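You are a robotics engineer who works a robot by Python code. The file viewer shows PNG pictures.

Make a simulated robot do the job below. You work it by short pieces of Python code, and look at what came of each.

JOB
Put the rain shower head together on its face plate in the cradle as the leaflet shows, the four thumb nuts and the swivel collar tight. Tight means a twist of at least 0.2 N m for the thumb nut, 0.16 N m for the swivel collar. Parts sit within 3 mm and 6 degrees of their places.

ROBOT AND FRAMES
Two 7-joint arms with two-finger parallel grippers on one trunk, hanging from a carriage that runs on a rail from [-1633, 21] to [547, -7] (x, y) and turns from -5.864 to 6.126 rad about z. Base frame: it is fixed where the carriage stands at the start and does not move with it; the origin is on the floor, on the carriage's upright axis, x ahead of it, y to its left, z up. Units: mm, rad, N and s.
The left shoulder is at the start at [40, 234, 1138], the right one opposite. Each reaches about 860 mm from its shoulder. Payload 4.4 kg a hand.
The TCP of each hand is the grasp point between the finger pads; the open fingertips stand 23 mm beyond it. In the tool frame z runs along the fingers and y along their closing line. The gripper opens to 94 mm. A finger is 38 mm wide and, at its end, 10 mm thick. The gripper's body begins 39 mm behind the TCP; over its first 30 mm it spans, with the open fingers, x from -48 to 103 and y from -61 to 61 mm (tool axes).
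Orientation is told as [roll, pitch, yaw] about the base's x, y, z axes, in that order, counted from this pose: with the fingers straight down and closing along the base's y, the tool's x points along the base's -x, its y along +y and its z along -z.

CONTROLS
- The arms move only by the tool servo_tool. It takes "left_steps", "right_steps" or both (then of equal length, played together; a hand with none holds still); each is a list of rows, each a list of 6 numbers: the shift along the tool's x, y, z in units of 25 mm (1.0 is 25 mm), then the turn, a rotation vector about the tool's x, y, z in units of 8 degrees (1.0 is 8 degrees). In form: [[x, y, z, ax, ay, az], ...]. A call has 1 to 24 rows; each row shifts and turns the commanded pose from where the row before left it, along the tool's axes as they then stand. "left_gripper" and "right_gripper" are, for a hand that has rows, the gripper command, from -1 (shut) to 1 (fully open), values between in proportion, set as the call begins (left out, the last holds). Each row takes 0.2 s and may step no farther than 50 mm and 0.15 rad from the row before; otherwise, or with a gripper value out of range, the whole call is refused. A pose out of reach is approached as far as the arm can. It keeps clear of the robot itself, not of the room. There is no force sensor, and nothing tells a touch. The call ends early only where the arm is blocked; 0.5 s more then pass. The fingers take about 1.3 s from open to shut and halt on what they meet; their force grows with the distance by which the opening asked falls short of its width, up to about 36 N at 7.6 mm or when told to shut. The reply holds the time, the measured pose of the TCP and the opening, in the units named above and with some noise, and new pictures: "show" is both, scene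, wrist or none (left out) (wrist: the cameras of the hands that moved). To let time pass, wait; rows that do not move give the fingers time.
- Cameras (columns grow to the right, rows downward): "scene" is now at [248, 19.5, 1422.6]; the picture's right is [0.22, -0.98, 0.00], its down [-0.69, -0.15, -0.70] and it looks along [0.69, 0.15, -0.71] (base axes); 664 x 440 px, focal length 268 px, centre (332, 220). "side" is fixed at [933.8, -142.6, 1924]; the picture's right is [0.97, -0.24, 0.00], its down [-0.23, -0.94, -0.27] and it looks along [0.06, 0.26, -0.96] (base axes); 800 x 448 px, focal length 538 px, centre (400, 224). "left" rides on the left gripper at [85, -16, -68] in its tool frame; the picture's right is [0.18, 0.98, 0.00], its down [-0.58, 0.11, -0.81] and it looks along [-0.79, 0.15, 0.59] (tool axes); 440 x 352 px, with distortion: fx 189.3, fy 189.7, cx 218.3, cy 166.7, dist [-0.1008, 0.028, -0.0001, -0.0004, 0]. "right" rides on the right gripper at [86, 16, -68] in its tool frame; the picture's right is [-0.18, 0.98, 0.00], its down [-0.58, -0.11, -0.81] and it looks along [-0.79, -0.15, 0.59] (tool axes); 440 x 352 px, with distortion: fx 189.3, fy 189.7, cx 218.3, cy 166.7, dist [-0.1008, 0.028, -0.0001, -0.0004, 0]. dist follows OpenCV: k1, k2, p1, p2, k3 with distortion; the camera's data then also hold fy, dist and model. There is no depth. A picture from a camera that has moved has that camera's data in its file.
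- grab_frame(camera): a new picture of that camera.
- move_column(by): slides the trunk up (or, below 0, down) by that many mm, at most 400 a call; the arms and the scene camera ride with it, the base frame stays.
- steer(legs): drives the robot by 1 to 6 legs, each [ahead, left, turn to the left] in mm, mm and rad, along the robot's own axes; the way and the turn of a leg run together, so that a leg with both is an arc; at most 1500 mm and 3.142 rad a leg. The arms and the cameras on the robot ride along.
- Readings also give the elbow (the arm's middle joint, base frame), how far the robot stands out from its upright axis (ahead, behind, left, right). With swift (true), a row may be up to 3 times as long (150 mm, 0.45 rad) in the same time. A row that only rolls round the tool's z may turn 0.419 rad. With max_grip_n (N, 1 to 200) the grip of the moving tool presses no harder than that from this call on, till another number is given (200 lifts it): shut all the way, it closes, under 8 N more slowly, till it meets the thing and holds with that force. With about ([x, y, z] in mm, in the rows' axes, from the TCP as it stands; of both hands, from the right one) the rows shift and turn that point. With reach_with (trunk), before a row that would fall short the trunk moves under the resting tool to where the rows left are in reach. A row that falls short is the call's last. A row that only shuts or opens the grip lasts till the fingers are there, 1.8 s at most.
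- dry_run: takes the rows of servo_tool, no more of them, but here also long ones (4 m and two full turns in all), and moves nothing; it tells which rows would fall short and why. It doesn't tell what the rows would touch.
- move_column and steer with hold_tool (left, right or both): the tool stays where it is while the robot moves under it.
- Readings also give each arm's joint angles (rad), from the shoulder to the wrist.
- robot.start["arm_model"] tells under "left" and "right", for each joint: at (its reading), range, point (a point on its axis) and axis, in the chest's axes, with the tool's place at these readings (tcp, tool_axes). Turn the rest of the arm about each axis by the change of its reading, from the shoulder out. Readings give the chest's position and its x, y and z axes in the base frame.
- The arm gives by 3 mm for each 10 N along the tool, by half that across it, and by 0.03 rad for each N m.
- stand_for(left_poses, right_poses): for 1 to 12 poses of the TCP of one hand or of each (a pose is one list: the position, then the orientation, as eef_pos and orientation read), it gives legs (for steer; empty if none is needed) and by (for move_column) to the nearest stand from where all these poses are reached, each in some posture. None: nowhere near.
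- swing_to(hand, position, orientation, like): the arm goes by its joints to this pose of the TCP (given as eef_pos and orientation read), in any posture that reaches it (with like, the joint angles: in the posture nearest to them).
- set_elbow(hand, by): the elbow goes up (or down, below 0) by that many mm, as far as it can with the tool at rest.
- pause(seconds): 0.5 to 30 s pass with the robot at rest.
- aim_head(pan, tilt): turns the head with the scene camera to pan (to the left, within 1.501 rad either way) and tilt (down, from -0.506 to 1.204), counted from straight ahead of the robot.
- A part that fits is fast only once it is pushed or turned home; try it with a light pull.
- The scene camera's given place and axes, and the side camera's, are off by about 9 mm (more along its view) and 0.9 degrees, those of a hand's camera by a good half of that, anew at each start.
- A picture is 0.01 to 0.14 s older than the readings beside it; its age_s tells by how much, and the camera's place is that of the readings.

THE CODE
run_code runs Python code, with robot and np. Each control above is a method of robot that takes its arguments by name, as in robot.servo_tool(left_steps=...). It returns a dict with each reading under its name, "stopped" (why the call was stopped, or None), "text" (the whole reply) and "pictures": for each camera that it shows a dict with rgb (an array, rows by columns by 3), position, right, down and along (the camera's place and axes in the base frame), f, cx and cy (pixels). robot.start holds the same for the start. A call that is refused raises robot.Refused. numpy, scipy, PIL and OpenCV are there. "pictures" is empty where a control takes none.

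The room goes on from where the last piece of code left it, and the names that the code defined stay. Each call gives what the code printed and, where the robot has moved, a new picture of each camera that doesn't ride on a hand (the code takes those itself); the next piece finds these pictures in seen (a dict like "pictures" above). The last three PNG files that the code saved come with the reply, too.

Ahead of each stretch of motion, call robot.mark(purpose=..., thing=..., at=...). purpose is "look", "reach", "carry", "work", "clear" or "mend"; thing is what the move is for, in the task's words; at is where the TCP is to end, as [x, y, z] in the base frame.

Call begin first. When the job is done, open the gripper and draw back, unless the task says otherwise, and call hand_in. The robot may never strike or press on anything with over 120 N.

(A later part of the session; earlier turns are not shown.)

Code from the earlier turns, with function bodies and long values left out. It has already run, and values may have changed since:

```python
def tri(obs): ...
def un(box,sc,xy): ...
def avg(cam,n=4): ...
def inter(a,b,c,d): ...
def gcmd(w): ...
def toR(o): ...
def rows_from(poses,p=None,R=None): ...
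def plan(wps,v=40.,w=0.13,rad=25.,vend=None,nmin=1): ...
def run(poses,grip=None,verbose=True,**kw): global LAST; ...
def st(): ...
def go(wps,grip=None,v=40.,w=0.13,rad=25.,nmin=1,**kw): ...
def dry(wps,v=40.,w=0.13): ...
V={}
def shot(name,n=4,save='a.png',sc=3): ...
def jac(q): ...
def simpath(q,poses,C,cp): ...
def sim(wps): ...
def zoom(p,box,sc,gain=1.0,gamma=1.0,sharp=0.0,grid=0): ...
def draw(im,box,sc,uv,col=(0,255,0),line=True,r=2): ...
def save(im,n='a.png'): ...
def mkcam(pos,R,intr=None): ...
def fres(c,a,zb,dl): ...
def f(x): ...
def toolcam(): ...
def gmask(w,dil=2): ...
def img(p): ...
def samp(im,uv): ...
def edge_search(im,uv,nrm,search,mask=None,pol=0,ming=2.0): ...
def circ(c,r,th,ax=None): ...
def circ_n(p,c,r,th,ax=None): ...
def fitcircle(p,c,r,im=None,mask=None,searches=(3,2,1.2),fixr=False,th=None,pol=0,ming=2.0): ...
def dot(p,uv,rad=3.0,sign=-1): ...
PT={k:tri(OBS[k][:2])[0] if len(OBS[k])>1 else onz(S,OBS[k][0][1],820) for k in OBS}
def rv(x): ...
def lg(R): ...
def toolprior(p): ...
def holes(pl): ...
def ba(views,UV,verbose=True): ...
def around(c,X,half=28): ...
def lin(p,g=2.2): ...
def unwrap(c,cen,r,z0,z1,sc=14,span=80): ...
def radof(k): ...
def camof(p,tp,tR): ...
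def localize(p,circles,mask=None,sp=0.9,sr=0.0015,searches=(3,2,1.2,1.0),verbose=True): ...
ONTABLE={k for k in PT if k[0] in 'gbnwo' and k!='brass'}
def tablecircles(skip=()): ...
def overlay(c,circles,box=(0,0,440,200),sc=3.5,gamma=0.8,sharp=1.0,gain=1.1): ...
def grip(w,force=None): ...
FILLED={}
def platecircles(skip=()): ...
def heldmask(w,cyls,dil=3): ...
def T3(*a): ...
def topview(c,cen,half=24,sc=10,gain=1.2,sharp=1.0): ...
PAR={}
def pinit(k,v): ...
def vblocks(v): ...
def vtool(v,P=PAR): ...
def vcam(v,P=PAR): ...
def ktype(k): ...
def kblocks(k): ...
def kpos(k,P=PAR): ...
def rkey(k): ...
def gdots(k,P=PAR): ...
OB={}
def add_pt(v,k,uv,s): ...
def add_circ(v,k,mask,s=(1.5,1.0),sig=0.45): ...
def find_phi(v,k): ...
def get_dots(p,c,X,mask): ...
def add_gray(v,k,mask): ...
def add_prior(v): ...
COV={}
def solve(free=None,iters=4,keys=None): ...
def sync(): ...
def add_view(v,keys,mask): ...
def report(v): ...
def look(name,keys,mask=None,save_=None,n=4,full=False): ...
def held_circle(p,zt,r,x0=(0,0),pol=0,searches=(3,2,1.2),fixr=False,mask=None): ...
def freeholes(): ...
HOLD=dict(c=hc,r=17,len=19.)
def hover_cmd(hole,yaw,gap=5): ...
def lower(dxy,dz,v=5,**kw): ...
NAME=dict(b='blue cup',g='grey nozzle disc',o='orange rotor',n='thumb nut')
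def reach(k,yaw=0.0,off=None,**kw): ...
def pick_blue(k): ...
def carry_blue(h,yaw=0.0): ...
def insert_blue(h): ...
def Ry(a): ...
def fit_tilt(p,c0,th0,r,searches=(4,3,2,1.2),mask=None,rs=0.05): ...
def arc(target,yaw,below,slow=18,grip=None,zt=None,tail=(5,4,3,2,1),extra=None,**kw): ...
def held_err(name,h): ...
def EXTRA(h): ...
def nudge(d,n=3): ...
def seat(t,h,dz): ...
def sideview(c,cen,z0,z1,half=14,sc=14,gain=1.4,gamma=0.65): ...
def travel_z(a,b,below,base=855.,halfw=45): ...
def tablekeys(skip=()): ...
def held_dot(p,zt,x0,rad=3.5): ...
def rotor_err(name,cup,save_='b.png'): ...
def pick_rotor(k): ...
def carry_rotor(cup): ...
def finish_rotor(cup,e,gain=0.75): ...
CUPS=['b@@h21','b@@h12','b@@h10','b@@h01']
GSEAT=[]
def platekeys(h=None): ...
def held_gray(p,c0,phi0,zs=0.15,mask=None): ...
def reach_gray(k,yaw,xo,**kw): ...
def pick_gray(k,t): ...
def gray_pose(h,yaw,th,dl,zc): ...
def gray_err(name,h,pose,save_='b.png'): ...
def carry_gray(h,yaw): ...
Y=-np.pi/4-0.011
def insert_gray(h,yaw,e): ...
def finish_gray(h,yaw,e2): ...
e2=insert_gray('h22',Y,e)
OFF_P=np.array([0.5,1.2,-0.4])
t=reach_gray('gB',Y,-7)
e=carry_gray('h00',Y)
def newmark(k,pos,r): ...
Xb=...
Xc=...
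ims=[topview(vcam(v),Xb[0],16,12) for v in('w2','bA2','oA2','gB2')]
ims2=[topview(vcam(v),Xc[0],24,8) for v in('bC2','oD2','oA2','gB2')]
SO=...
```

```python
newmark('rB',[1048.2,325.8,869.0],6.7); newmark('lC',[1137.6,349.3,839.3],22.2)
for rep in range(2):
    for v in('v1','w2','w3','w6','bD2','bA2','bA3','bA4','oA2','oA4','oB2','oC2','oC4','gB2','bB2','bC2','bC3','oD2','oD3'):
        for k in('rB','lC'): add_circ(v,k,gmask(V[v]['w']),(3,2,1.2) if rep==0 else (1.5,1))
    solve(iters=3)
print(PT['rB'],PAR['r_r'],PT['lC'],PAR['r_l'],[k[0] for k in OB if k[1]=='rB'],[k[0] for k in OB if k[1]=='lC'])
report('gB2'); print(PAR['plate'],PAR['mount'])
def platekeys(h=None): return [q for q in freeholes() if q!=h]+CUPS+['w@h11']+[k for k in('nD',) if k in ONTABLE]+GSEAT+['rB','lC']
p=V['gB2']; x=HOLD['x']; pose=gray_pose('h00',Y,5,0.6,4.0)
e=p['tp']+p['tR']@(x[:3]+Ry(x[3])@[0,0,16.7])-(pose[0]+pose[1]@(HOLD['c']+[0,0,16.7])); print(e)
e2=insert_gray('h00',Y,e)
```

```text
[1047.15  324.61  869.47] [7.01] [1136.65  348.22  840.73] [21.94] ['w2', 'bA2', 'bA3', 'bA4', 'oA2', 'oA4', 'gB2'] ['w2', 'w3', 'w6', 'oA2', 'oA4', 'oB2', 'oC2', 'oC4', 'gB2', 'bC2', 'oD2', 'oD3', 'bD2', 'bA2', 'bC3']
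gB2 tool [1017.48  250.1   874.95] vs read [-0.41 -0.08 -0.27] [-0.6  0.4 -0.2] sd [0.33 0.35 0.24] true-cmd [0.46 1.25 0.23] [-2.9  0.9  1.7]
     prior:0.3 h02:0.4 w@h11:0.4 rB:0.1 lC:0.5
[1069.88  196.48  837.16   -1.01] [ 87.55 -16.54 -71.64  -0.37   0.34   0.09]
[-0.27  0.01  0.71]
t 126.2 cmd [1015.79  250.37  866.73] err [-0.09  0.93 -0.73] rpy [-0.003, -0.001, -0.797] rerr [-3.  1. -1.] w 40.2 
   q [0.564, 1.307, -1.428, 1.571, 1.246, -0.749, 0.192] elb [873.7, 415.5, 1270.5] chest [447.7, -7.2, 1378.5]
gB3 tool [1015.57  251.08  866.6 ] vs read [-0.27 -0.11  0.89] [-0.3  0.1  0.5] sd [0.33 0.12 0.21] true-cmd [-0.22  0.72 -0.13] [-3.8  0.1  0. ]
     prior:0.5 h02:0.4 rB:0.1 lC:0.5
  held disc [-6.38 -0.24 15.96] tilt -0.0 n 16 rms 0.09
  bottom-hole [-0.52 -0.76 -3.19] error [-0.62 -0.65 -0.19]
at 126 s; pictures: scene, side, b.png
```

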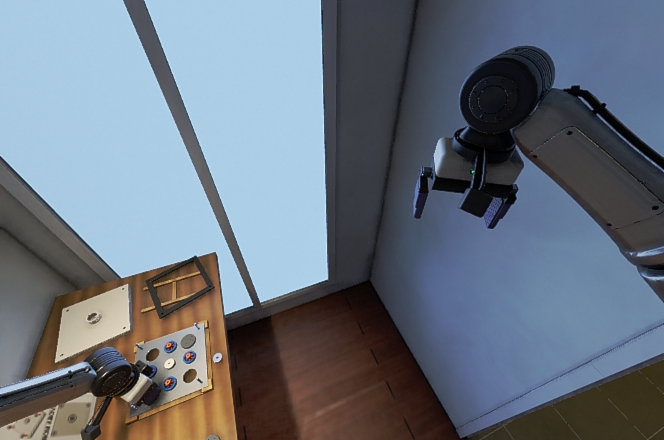

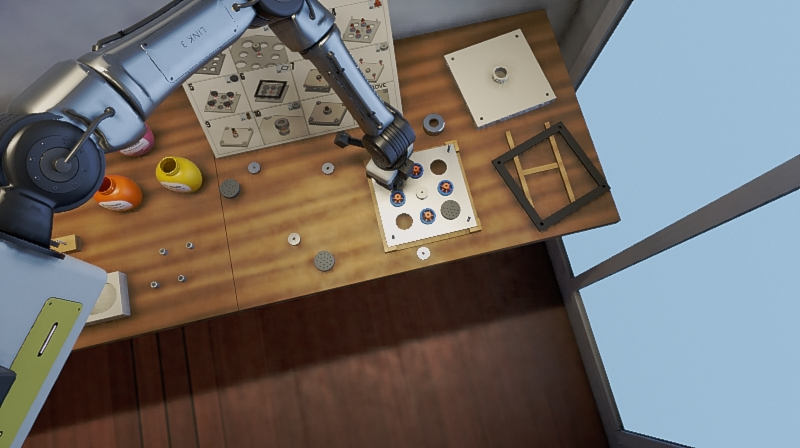

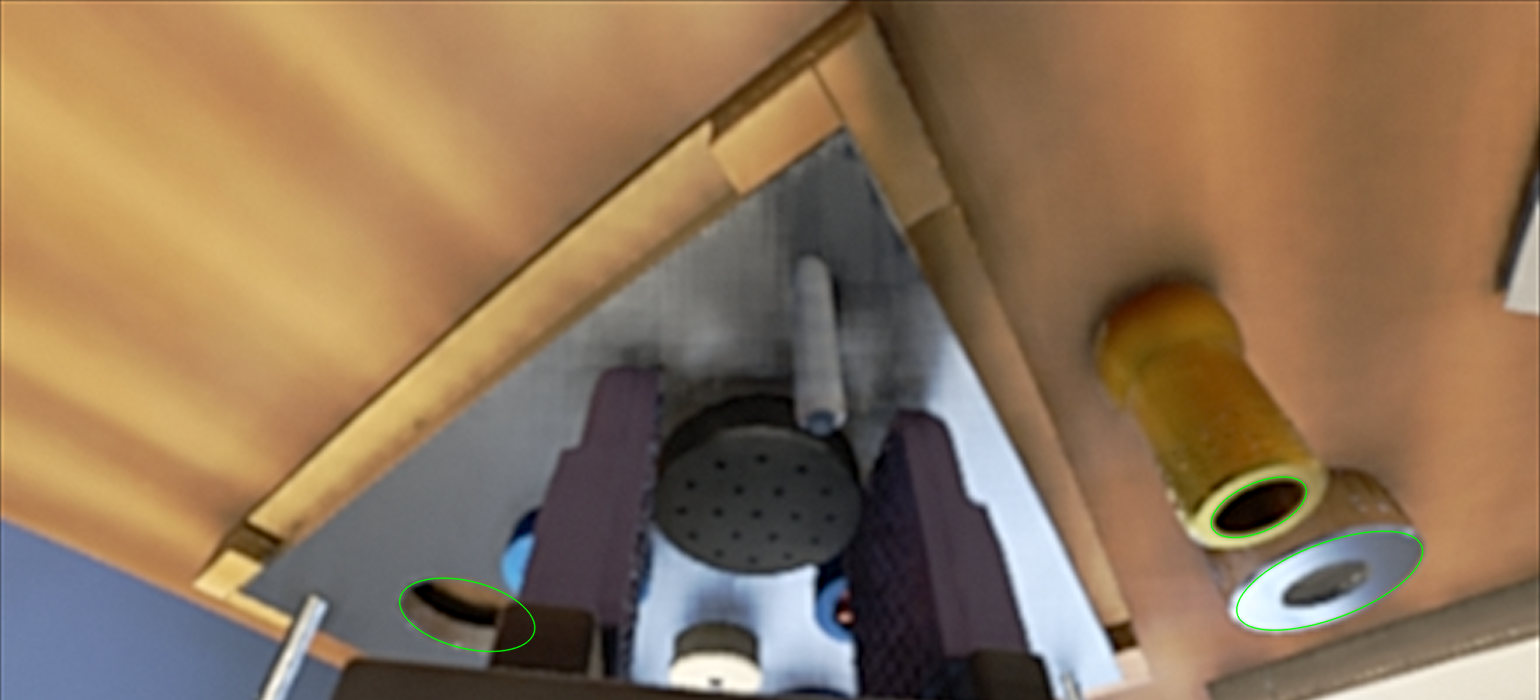

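```python
finish_gray('h00',Y,e2)
Y2=np.pi/4-0.011
OFF_P=np.array([0.2,0.9,-0.1]); OFF_T=np.array([0.1,0.8,0.0])
t=reach_gray('gD',0.3,-7,zt=908); pick_gray('gD',t); e=carry_gray('h02',Y2)
```

```text
t 127.0 cmd [1015.69  250.47  863.85] err [0.11 0.63 0.75] rpy [-0.003, -0.001, -0.797] rerr [-3.  1. -1.] w 40.2 
   q [0.562, 1.302, -1.429, 1.564, 1.244, -0.745, 0.19] elb [874.7, 416.1, 1272.6] chest [447.7, -7.2, 1378.5]
t 127.8 cmd [1015.69  250.47  863.85] err [0.01 0.63 0.65] rpy [-0.003, -0.001, -0.797] rerr [-3.  1. -1.] w 50.4 
   q [0.562, 1.302, -1.429, 1.564, 1.244, -0.745, 0.19] elb [874.7, 416.1, 1272.6] chest [447.7, -7.2, 1378.5]
gB4 tool [1014.99  250.93  863.82] vs read [-0.14 -0.02 -0.23] [ 0.2 -0.5  1.4] sd [0.59 0.16 0.39] true-cmd [-0.7   0.45 -0.03] [-3.4  0.4  1. ]
     prior:0.4 rB:0.2 lC:0.7
  held disc [-6.22 -0.14 17.03] tilt -0.1 n 16 rms 0.09
  seated dots - hole [-1.15 -0.65  9.65] tilt 0.3
g@h00 [-1.05 -0.57  9.5 ]
t 131.3 cmd [833.62 103.05 855.  ] err [0.88 1.75 0.7 ] rpy [0.001, -0.003, 0.298] rerr [ 2. -3. -2.] w 54.3 
   q [0.38, 1.082, -1.372, 2.019, 0.637, -1.084, 2.028] elb [859.5, 378.5, 1190.1] chest [447.6, -5.3, 1377.7]
gD0 tool [834.91 104.16 854.47] vs read [ 0.82  0.04 -0.33] [-0.3  0.   0.3] sd [0.24 0.26 0.2 ] true-cmd [ 1.29  1.11 -0.53] [ 1.1 -1.6 -2.7]
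     prior:0.5 gD:0.3 nC:0.3
part in tool [-5.71  0.06 15.14]
t 133.1 cmd [833.62 103.05 855.  ] err [0.78 1.65 0.6 ] rpy [-0.001, -0.003, 0.298] rerr [-0. -3. -2.] w 40.7 
   q [0.38, 1.082, -1.372, 2.019, 0.637, -1.084, 2.028] elb [859.5, 378.5, 1190.1] chest [447.6, -5.3, 1377.7]
  held disc [-5.89 -0.1  14.98] tilt -0.3 n 19 rms 0.11
t 136.0 cmd [1016.45  143.56  873.35] err [ 0.45  0.44 -1.35] rpy [0.0, 0.09, 0.779] rerr [-2.  2.  5.] w 40.7 
   q [0.541, 1.145, -1.229, 1.583, 1.225, -0.951, 1.826] elb [881.6, 376.8, 1226.0] chest [447.7, -7.1, 1378.3]
gD2 tool [1016.66  144.45  873.43] vs read [-0.86  0.14  0.77] [-0.3 -0.1  1.7] sd [0.15 0.1  0.25] true-cmd [0.21 0.89 0.09] [-2.3  0.5  5. ]
     prior:0.8 nD:0.2 g@h22:0.3
  held disc [-5.87 -0.13 14.98] tilt 0.4 n 19 rms 0.13
  bottom-hole [-0.52 -0.6   4.2 ] error [-0.09 -0.18  0.2 ]
at 136 s; pictures: scene, side, c.png, a.png, b.png
```

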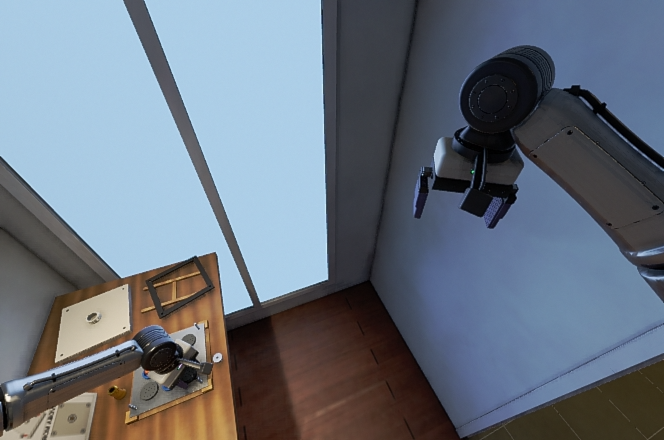

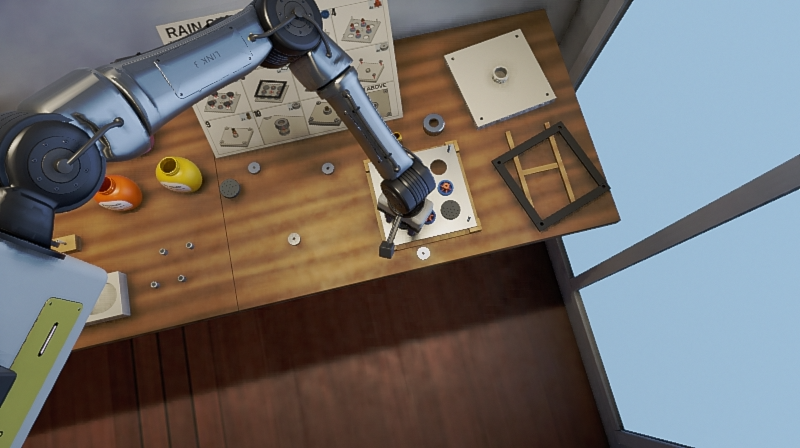

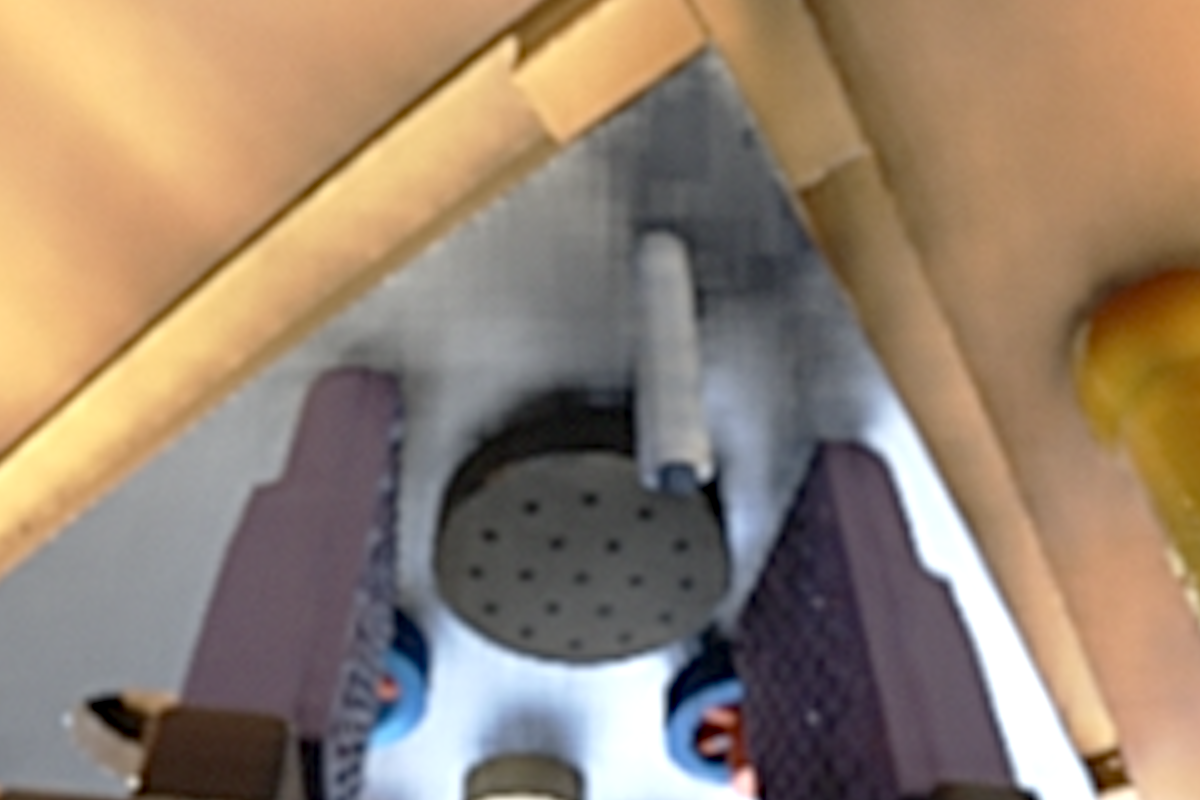

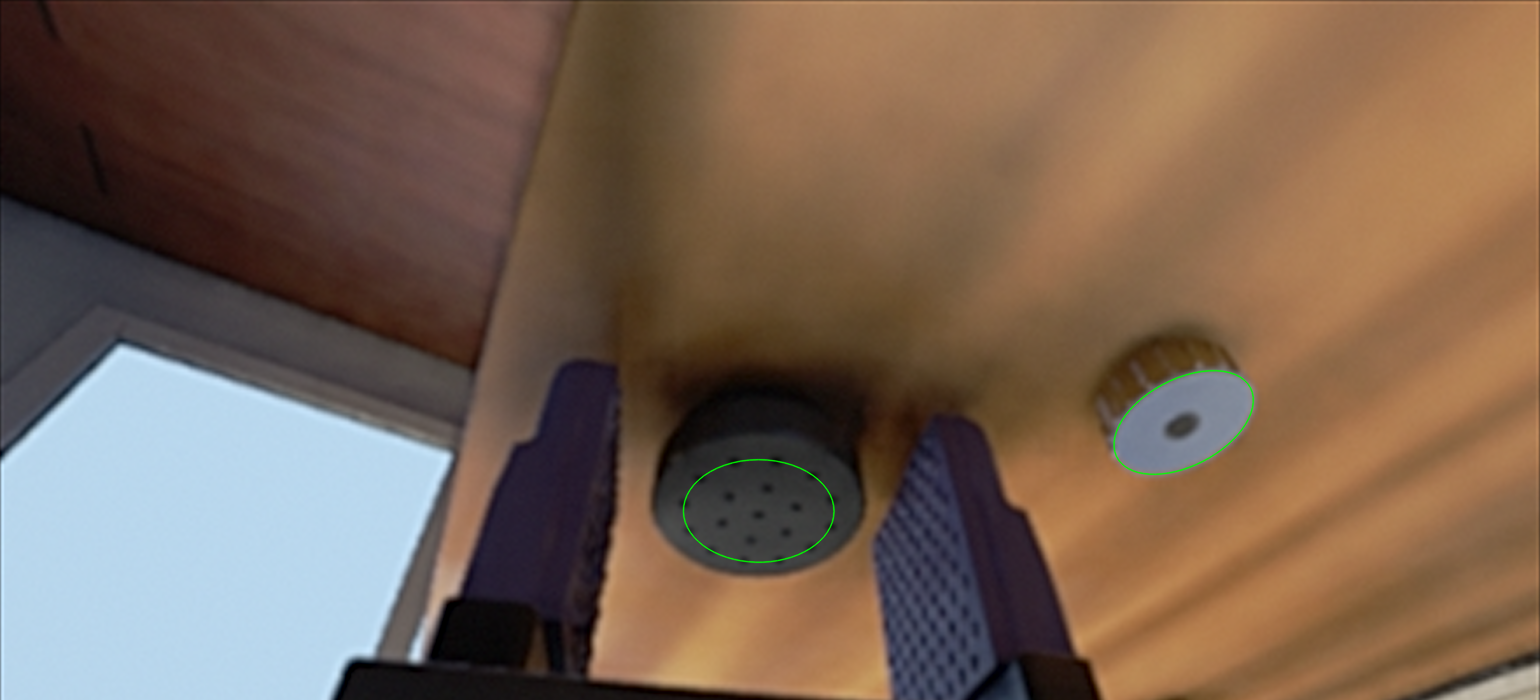

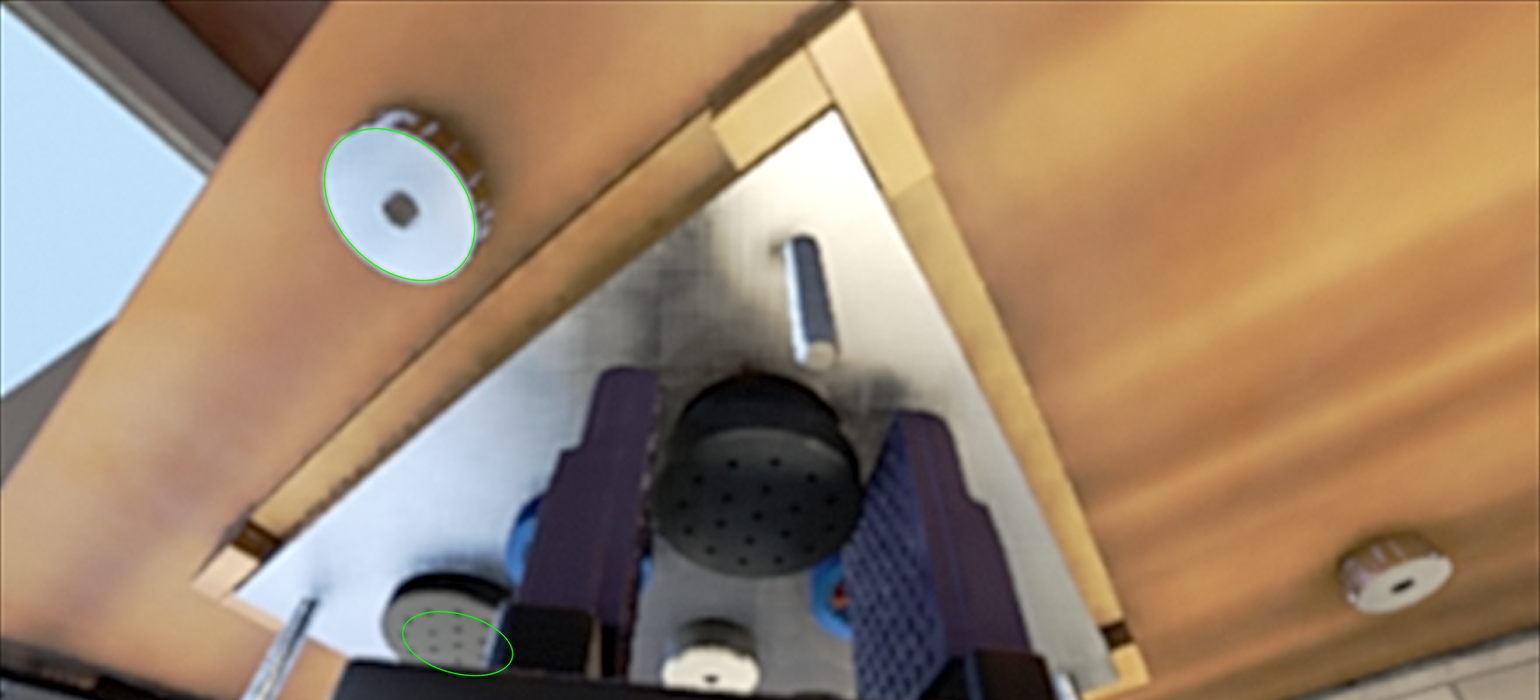

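```python
def platekeys(h=None): return [q for q in freeholes() if q!=h]+CUPS+['w@h11']+[k for k in('nD','nB') if k in ONTABLE]+GSEAT+['rB','lC']
e2=insert_gray('h02',Y2,e+[0.3,0,0])
finish_gray('h02',Y2,e2)
sim([((685,311,855),0.35)])
t=reach_gray('gA',0.35,7,zt=908); pick_gray('gA',t); e=carry_gray('h20',Y2)
```

```text
t 137.7 cmd [1014.85  142.26  865.82] err [ 0.05 -0.06 -0.42] rpy [0.002, 0.005, 0.779] rerr [-2.  5.  5.] w 40.7 
   q [0.539, 1.122, -1.244, 1.599, 1.093, -0.979, 1.93] elb [883.6, 371.9, 1220.4] chest [447.7, -7.1, 1378.3]
gD3 tool [1014.84  142.62  865.44] vs read [-0.56  0.63  0.02] [-0.8 -0.6  0.2] sd [0.14 0.08 0.14] true-cmd [-0.01  0.36 -0.37] [-3.3  4.3  3.6]
     prior:0.5 nD:0.3 nB:0.3 g@h22:1.0
  held disc [-5.87 -0.15 14.97] tilt 0.3 n 19 rms 0.12
  bottom-hole [-0.43 -0.5  -3.43] error [-0.54 -0.61 -0.43]
t 138.4 cmd [1014.74  142.16  863.08] err [-0.64  0.84  0.22] rpy [0.001, 0.008, 0.778] rerr [-5.  6.  4.] w 40.7 
   q [0.538, 1.119, -1.244, 1.59, 1.093, -0.974, 1.925] elb [881.5, 371.1, 1219.4] chest [447.7, -7.0, 1378.3]
t 139.4 cmd [1014.74  142.16  863.08] err [-0.74  0.84  0.22] rpy [0.001, 0.008, 0.778] rerr [-5.  6.  4.] w 49.6 
   q [0.538, 1.119, -1.244, 1.59, 1.093, -0.974, 1.925] elb [881.5, 371.1, 1219.4] chest [447.7, -7.0, 1378.3]
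gD4 tool [1015.06  142.61  863.03] vs read [ 0.84  0.04 -0.18] [-0.5 -0.5 -0.3] sd [0.15 0.07 0.16] true-cmd [ 0.31  0.45 -0.04] [-5.   4.5  3. ]
     prior:0.5 nD:0.2 nB:0.4 g@h22:0.7
  held disc [-5.71 -0.11 16.2 ] tilt -0.5 n 19 rms 0.07
  seated dots - hole [-0.24 -0.51  9.63] tilt 0.2
g@h02 [ 0.05 -0.28  9.2 ]
q end [-0.12  1.38 -1.51  2.13 -0.09 -0.75  2.58] elbow end [ 810.  467. 1276.] max y 467.0 min margin [1.03 1.18 1.06 0.38 1.8  1.05 0.42]
t 143.2 cmd [684.31 310.74 855.  ] err [0.19 0.96 0.5 ] rpy [0.003, -0.002, 0.348] rerr [ 4. -1. -2.] w 53.6 
   q [-0.033, 1.374, -1.609, 2.128, -0.101, -0.757, 2.604] elb [814.3, 464.0, 1272.4] chest [448.7, -6.0, 1378.9]
gA0 tool [684.51 310.72 855.16] vs read [-0.21 -0.13 -0.31] [-0.6 -0.2  1. ] sd [0.28 0.28 0.22] true-cmd [ 0.2  -0.02  0.16] [ 1.5 -1.3 -2.2]
     prior:0.4 gA:0.3 nA:0.3 nC:0.2
part in tool [ 6.79  0.81 15.93]
t 144.8 cmd [684.31 310.74 855.  ] err [0.19 1.06 0.5 ] rpy [0.003, -0.002, 0.348] rerr [ 4. -1. -2.] w 40.4 
   q [-0.033, 1.374, -1.609, 2.128, -0.101, -0.757, 2.602] elb [814.3, 464.0, 1272.4] chest [448.7, -5.9, 1378.9]
  held disc [ 6.79  0.01 15.85] tilt -0.5 n 19 rms 0.12
t 149.0 cmd [1123.53  248.19  874.2 ] err [ 0.67  1.01 -1.6 ] rpy [-0.001, -0.086, 0.773] rerr [-2.  0. -1.] w 40.4 
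   q [0.534, 1.131, -1.117, 1.21, 1.251, -0.946, 1.48] elb [885.7, 375.1, 1229.8] chest [447.4, -6.3, 1379.6]
gA2 tool [1124.33  248.66  873.54] vs read [ 0.33 -1.02  0.06] [ 1.   2.3 -2.4] sd [0.07 0.08 0.13] true-cmd [ 0.8   0.47 -0.66] [ 0.3  1.2 -4.8]
     prior:1.1 b@@h21:0.3 b@@h10:0.7 g@h00:0.6 rB:0.4
  held disc [ 6.99 -0.1  15.81] tilt -0.1 n 16 rms 0.13
  bottom-hole [ 0.93 -0.19  3.47] error [ 0.5  -0.6  -0.53]
at 149 s; pictures: scene, side, c.png, a.png, b.png
```

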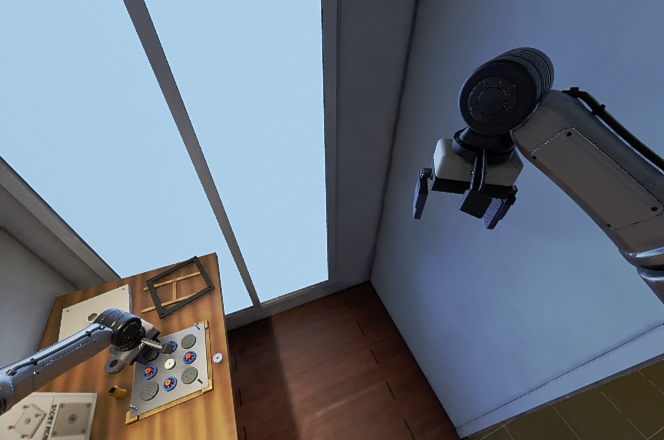

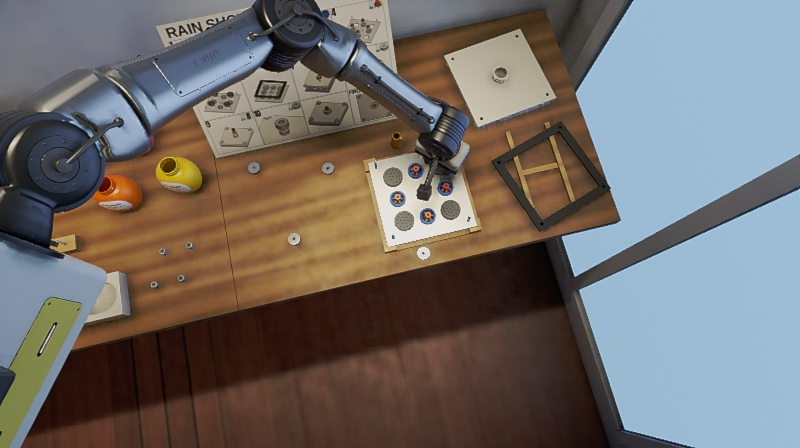

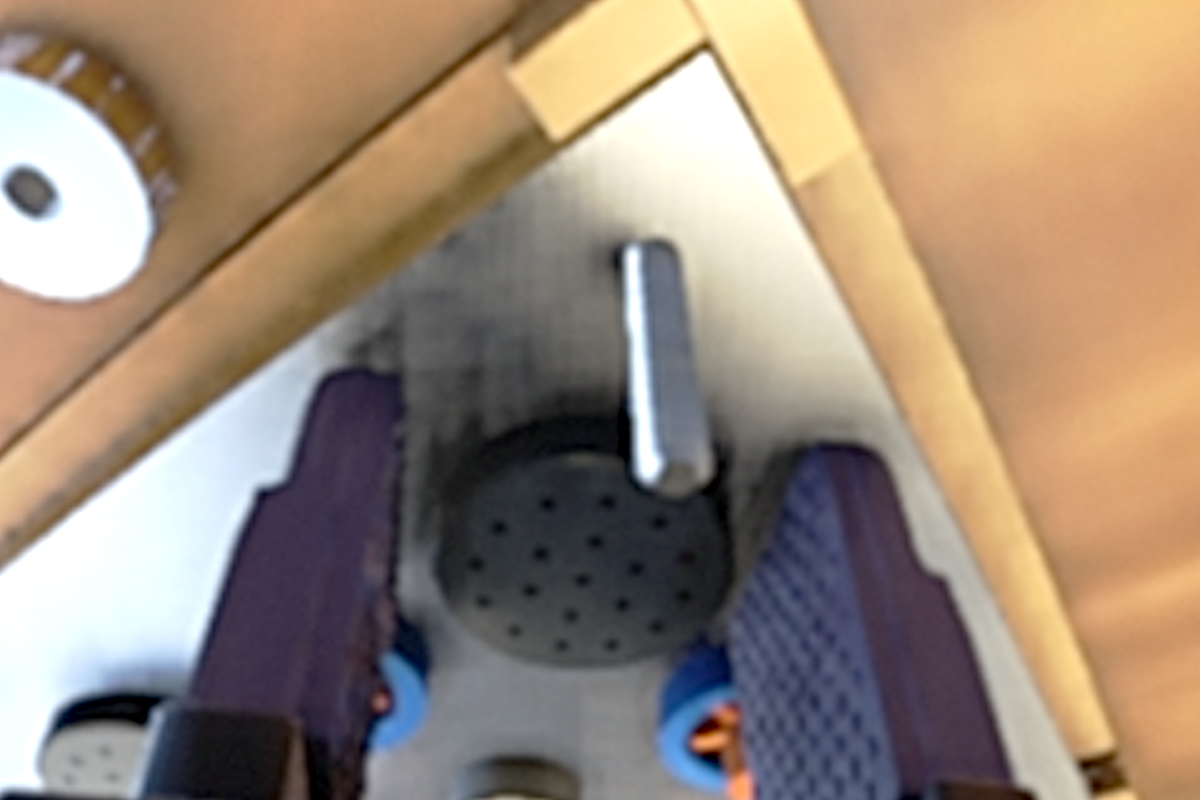

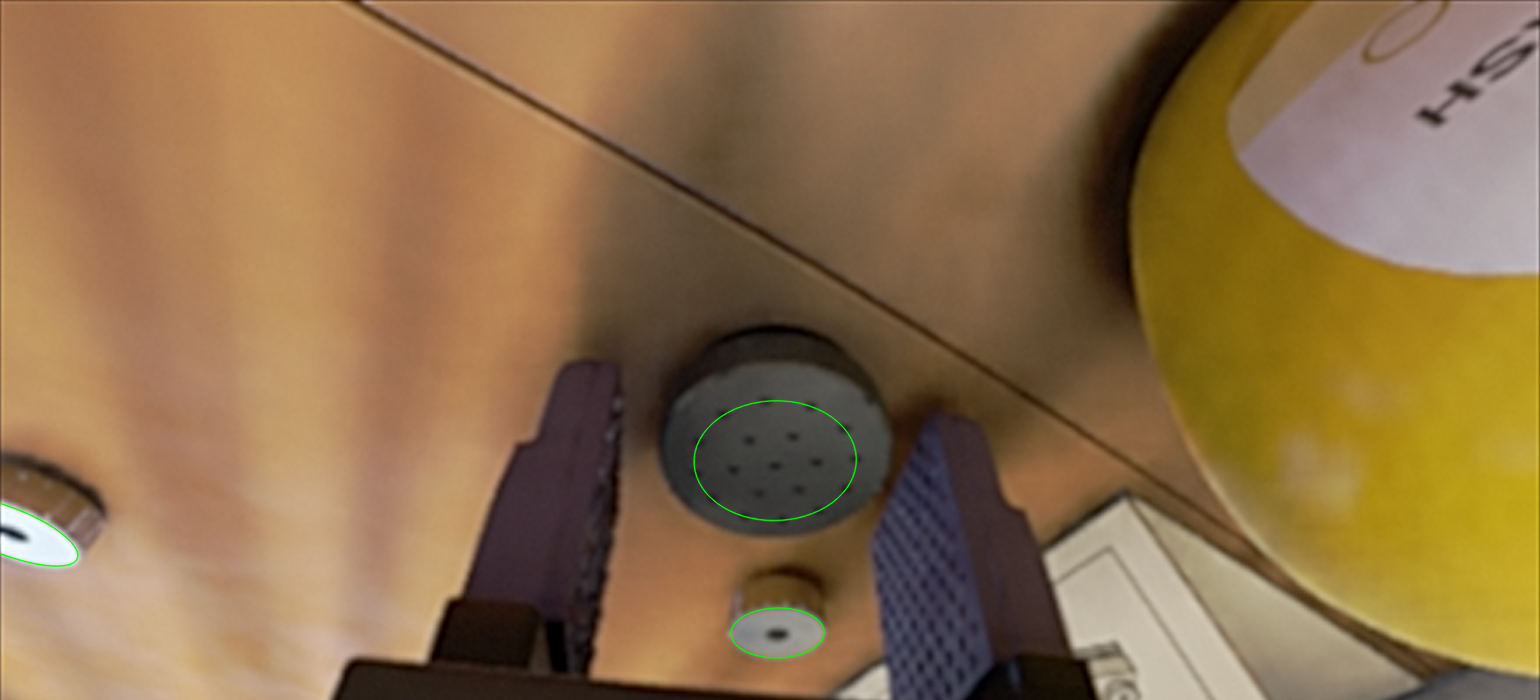

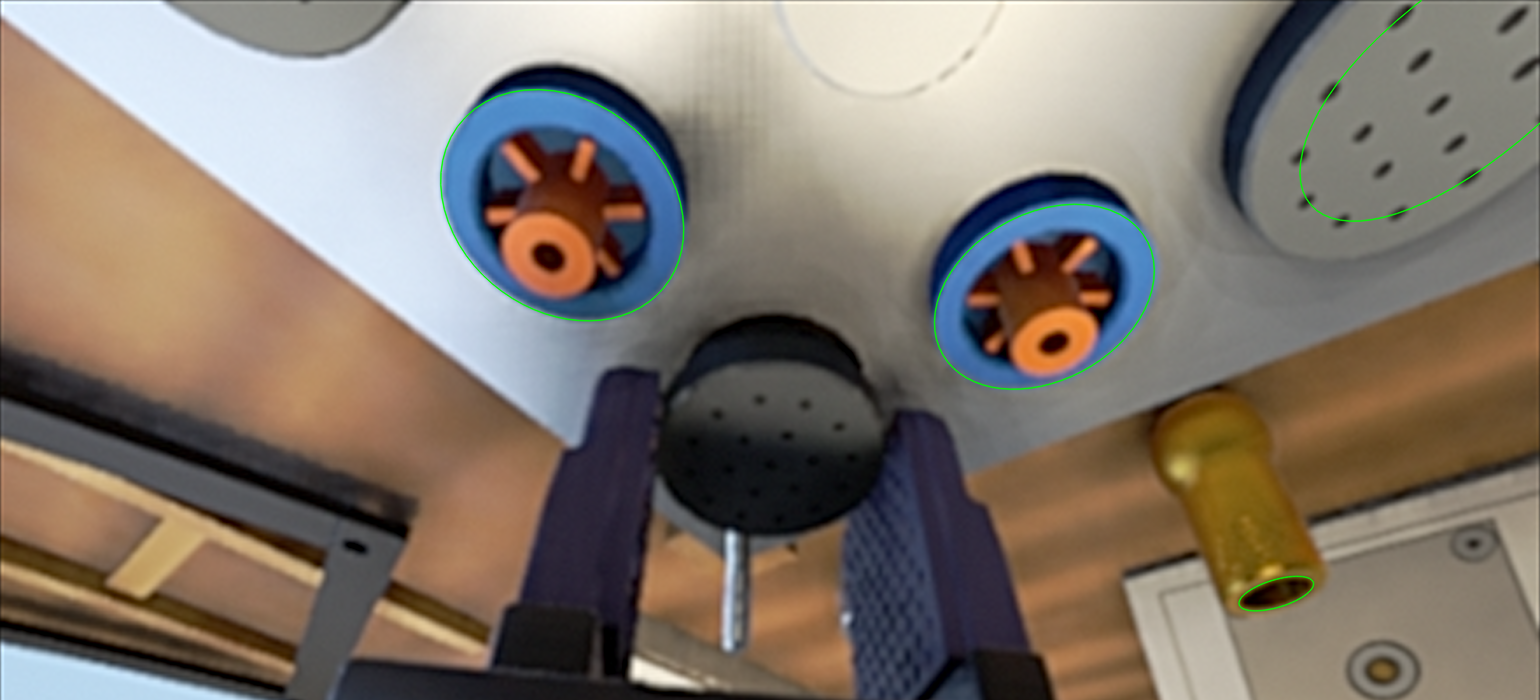

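```python
solve(iters=3); report('gA2'); p=V['gA2']; x=HOLD['x']; pose=gray_pose('h20',Y2,5,0.6,4.0)
e=p['tp']+p['tR']@(x[:3]+Ry(x[3])@[0,0,16.7])-(pose[0]+pose[1]@(HOLD['c']+[0,0,16.7])); print(e)
e2=insert_gray('h20',Y2,e+[0.2,0,0])
finish_gray('h20',Y2,e2)
print(PAR['plate'],PAR['mount'],COV['mount']); print({k:(PT[k]-PT[k[-3:]]).round(2).tolist() for k in GSEAT+CUPS+['w@h11']})
```

```text
gA2 tool [1124.16  248.74  873.62] vs read [ 0.15 -0.94  0.15] [ 0.7  0.3 -1.9] sd [0.21 0.3  0.21] true-cmd [ 0.62  0.55 -0.57] [ 0.  -0.8 -4.3]
     prior:0.7 b@@h21:0.3 b@@h10:0.3 g@h00:0.4 rB:0.4
[ 0.45 -0.56 -0.51]
t 150.8 cmd [1124.53  250.09  867.14] err [ 0.17  0.61 -1.64] rpy [-0.002, 0.004, 0.777] rerr [-4.  1.  3.] w 40.4 
   q [0.525, 1.103, -1.086, 1.122, 1.382, -0.96, 1.344] elb [883.5, 366.9, 1220.7] chest [447.3, -6.3, 1379.6]
gA3 tool [1124.5   250.57  866.21] vs read [ 0.2  -0.01  0.14] [ 0.3  0.2 -0.5] sd [0.05 0.07 0.1 ] true-cmd [-0.04  0.48 -0.92] [-2.3 -0.2  1.2]
     prior:0.2 b@@h21:0.2 b@@h10:0.3 g@h00:1.0 rB:0.3
  held disc [ 6.98 -0.08 15.8 ] tilt -0.2 n 18 rms 0.11
  bottom-hole [-0.82 -0.38 -3.4 ] error [-0.72 -0.28 -0.4 ]
t 151.5 cmd [1124.64  250.19  864.38] err [-0.24  1.01 -1.58] rpy [0.0, 0.001, 0.781] rerr [-1.  1.  7.] w 40.4 
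   q [0.525, 1.098, -1.086, 1.112, 1.382, -0.956, 1.339] elb [887.1, 367.3, 1217.6] chest [447.3, -6.3, 1379.6]
t 152.3 cmd [1124.64  250.19  864.38] err [-0.24  0.91 -1.58] rpy [-0.003, 0.003, 0.778] rerr [-4.  0.  4.] w 50.2 
   q [0.525, 1.098, -1.086, 1.114, 1.382, -0.956, 1.34] elb [887.1, 367.3, 1217.6] chest [447.3, -6.3, 1379.7]
gA4 tool [1124.7   250.42  863.55] vs read [-0.29 -0.52 -0.04] [ 0.6 -0.1 -0.2] sd [0.05 0.07 0.1 ] true-cmd [ 0.06  0.22 -0.83] [-1.9 -0.3  1.9]
     prior:0.3 b@@h21:0.2 b@@h10:0.3 g@h00:0.9 rB:0.3
  held disc [ 7.05 -0.14 17.24] tilt -0.0 n 19 rms 0.10
  seated dots - hole [-0.65 -0.61  9.19] tilt 0.1
g@h20 [-0.71 -0.66  9.29]
[1069.92  196.49  837.15   -1.02] [ 87.57 -16.52 -71.63  -0.37   0.33   0.1 ] [0.29 0.13 0.36 0.03 0.04 0.08]
{'g@h22': [-0.57, 0.48, 9.29], 'g@h00': [-0.72, -0.92, 9.29], 'g@h02': [-0.01, -0.27, 9.29], 'g@h20': [-0.71, -0.66, 9.29], 'b@@h21': [-0.25, -0.25, 9.14], 'b@@h12': [-0.16, -0.2, 9.14], 'b@@h10': [-0.45, -0.14, 9.14], 'b@@h01': [-0.0, -0.0, 9.14], 'w@h11': [0.31, -0.44, 11.58]}
at 152 s; pictures: scene, side, b.png, c.png
```

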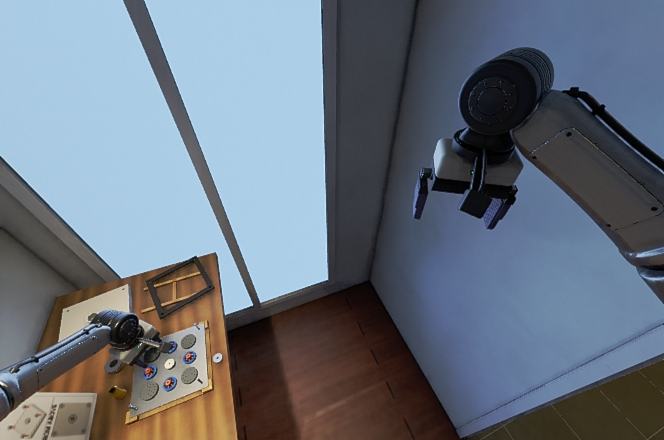

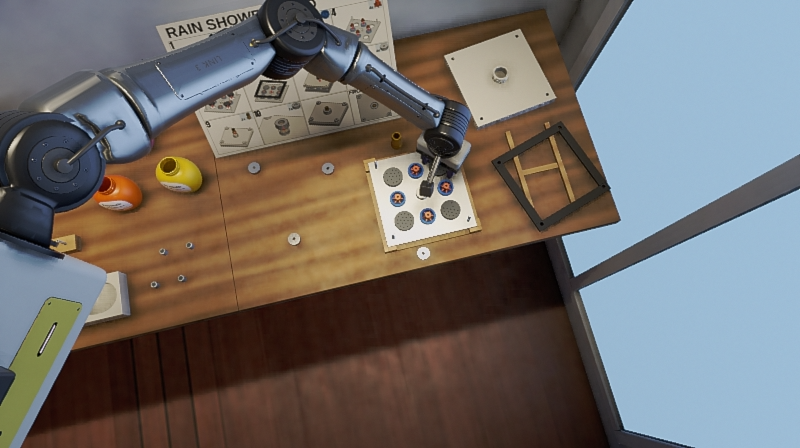

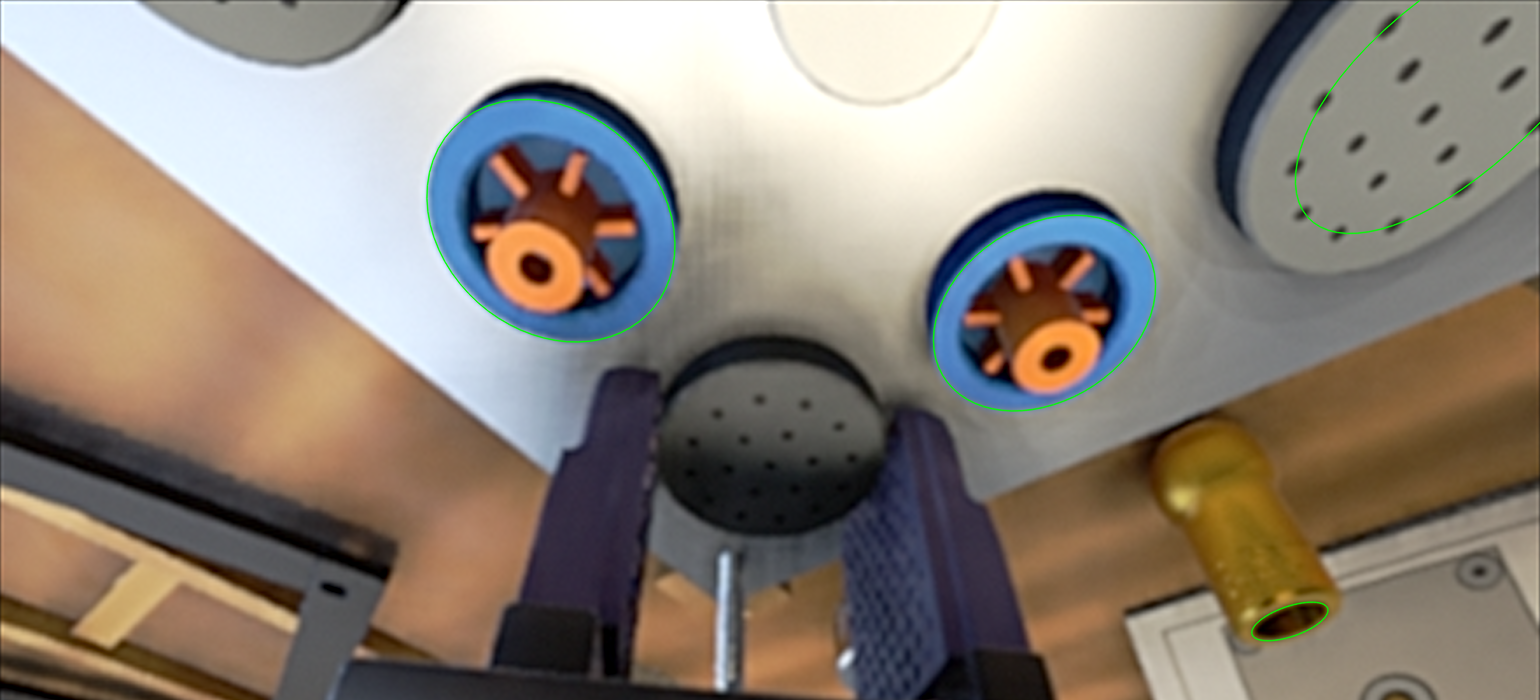

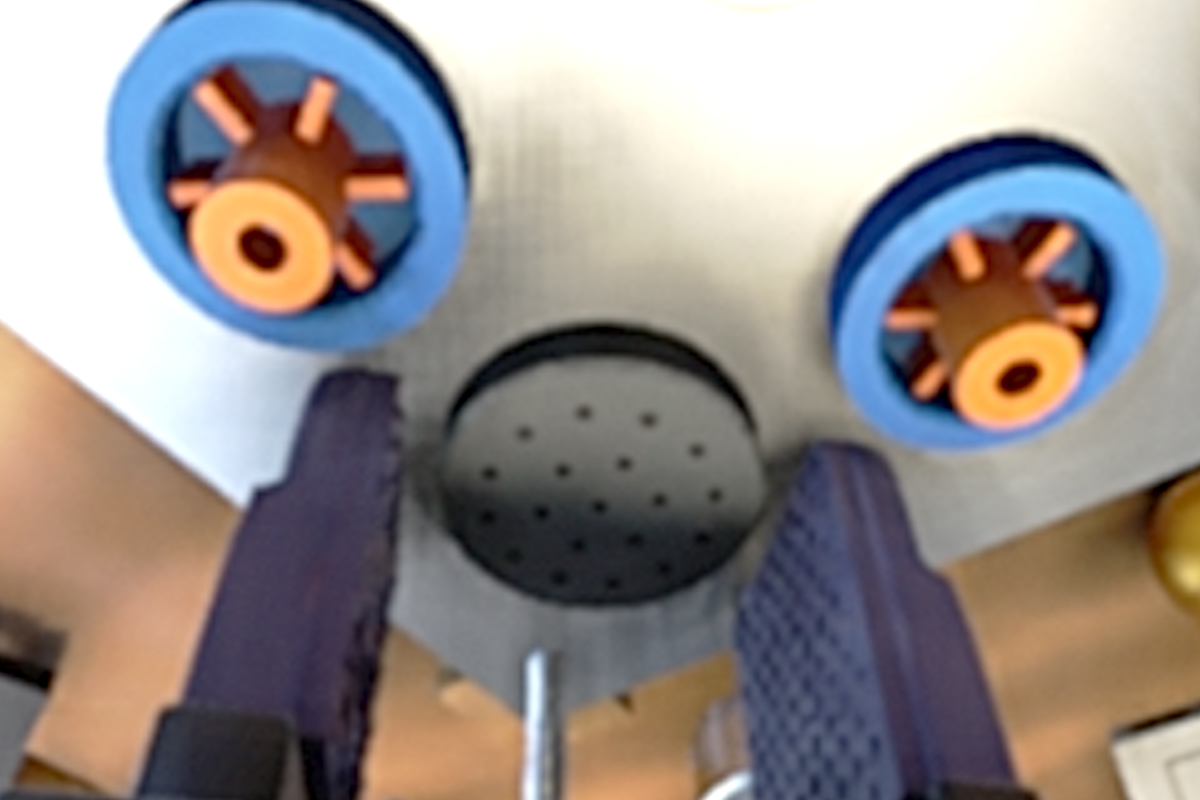

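```python
print({k:PT[k] for k in('k0','k1','k2','k3','c0','c1')})
gc=np.mean([PT[k] for k in('k0','k1','k2','k3')],0)
ims=[topview(vcam(v),gc,125,3,sharp=0.6) for v in('side','scene1')]
save(np.hstack(ims),'a.png')
r_=[topview(vcam(v),PT['k0'],30,8) for v in('gC2','gA2','left1')]
r2=[sideview(vcam(v),PT['k0'],810,850,half=20,sc=12) for v in('gC2','gA2','v1')]
save(np.vstack([np.hstack(r_),np.hstack(r2)]),'b.png')
save(np.hstack([topview(vcam(v),[1312,422,838],125,3,sharp=0.6) for v in('side','scene1')]),'c.png')
```

```text
{'k0': array([1250.93,  225.62,  834.43]), 'k1': array([1404.57,  272.72,  834.43]), 'k2': array([1451.07,  119.16,  834.43]), 'k3': array([1297.55,   72.19,  834.43]), 'c0': array([1242.28,  333.07,  838.15]), 'c1': array([1401.42,  354.11,  838.15])}
at 152 s; pictures: a.png, b.png, c.png
```

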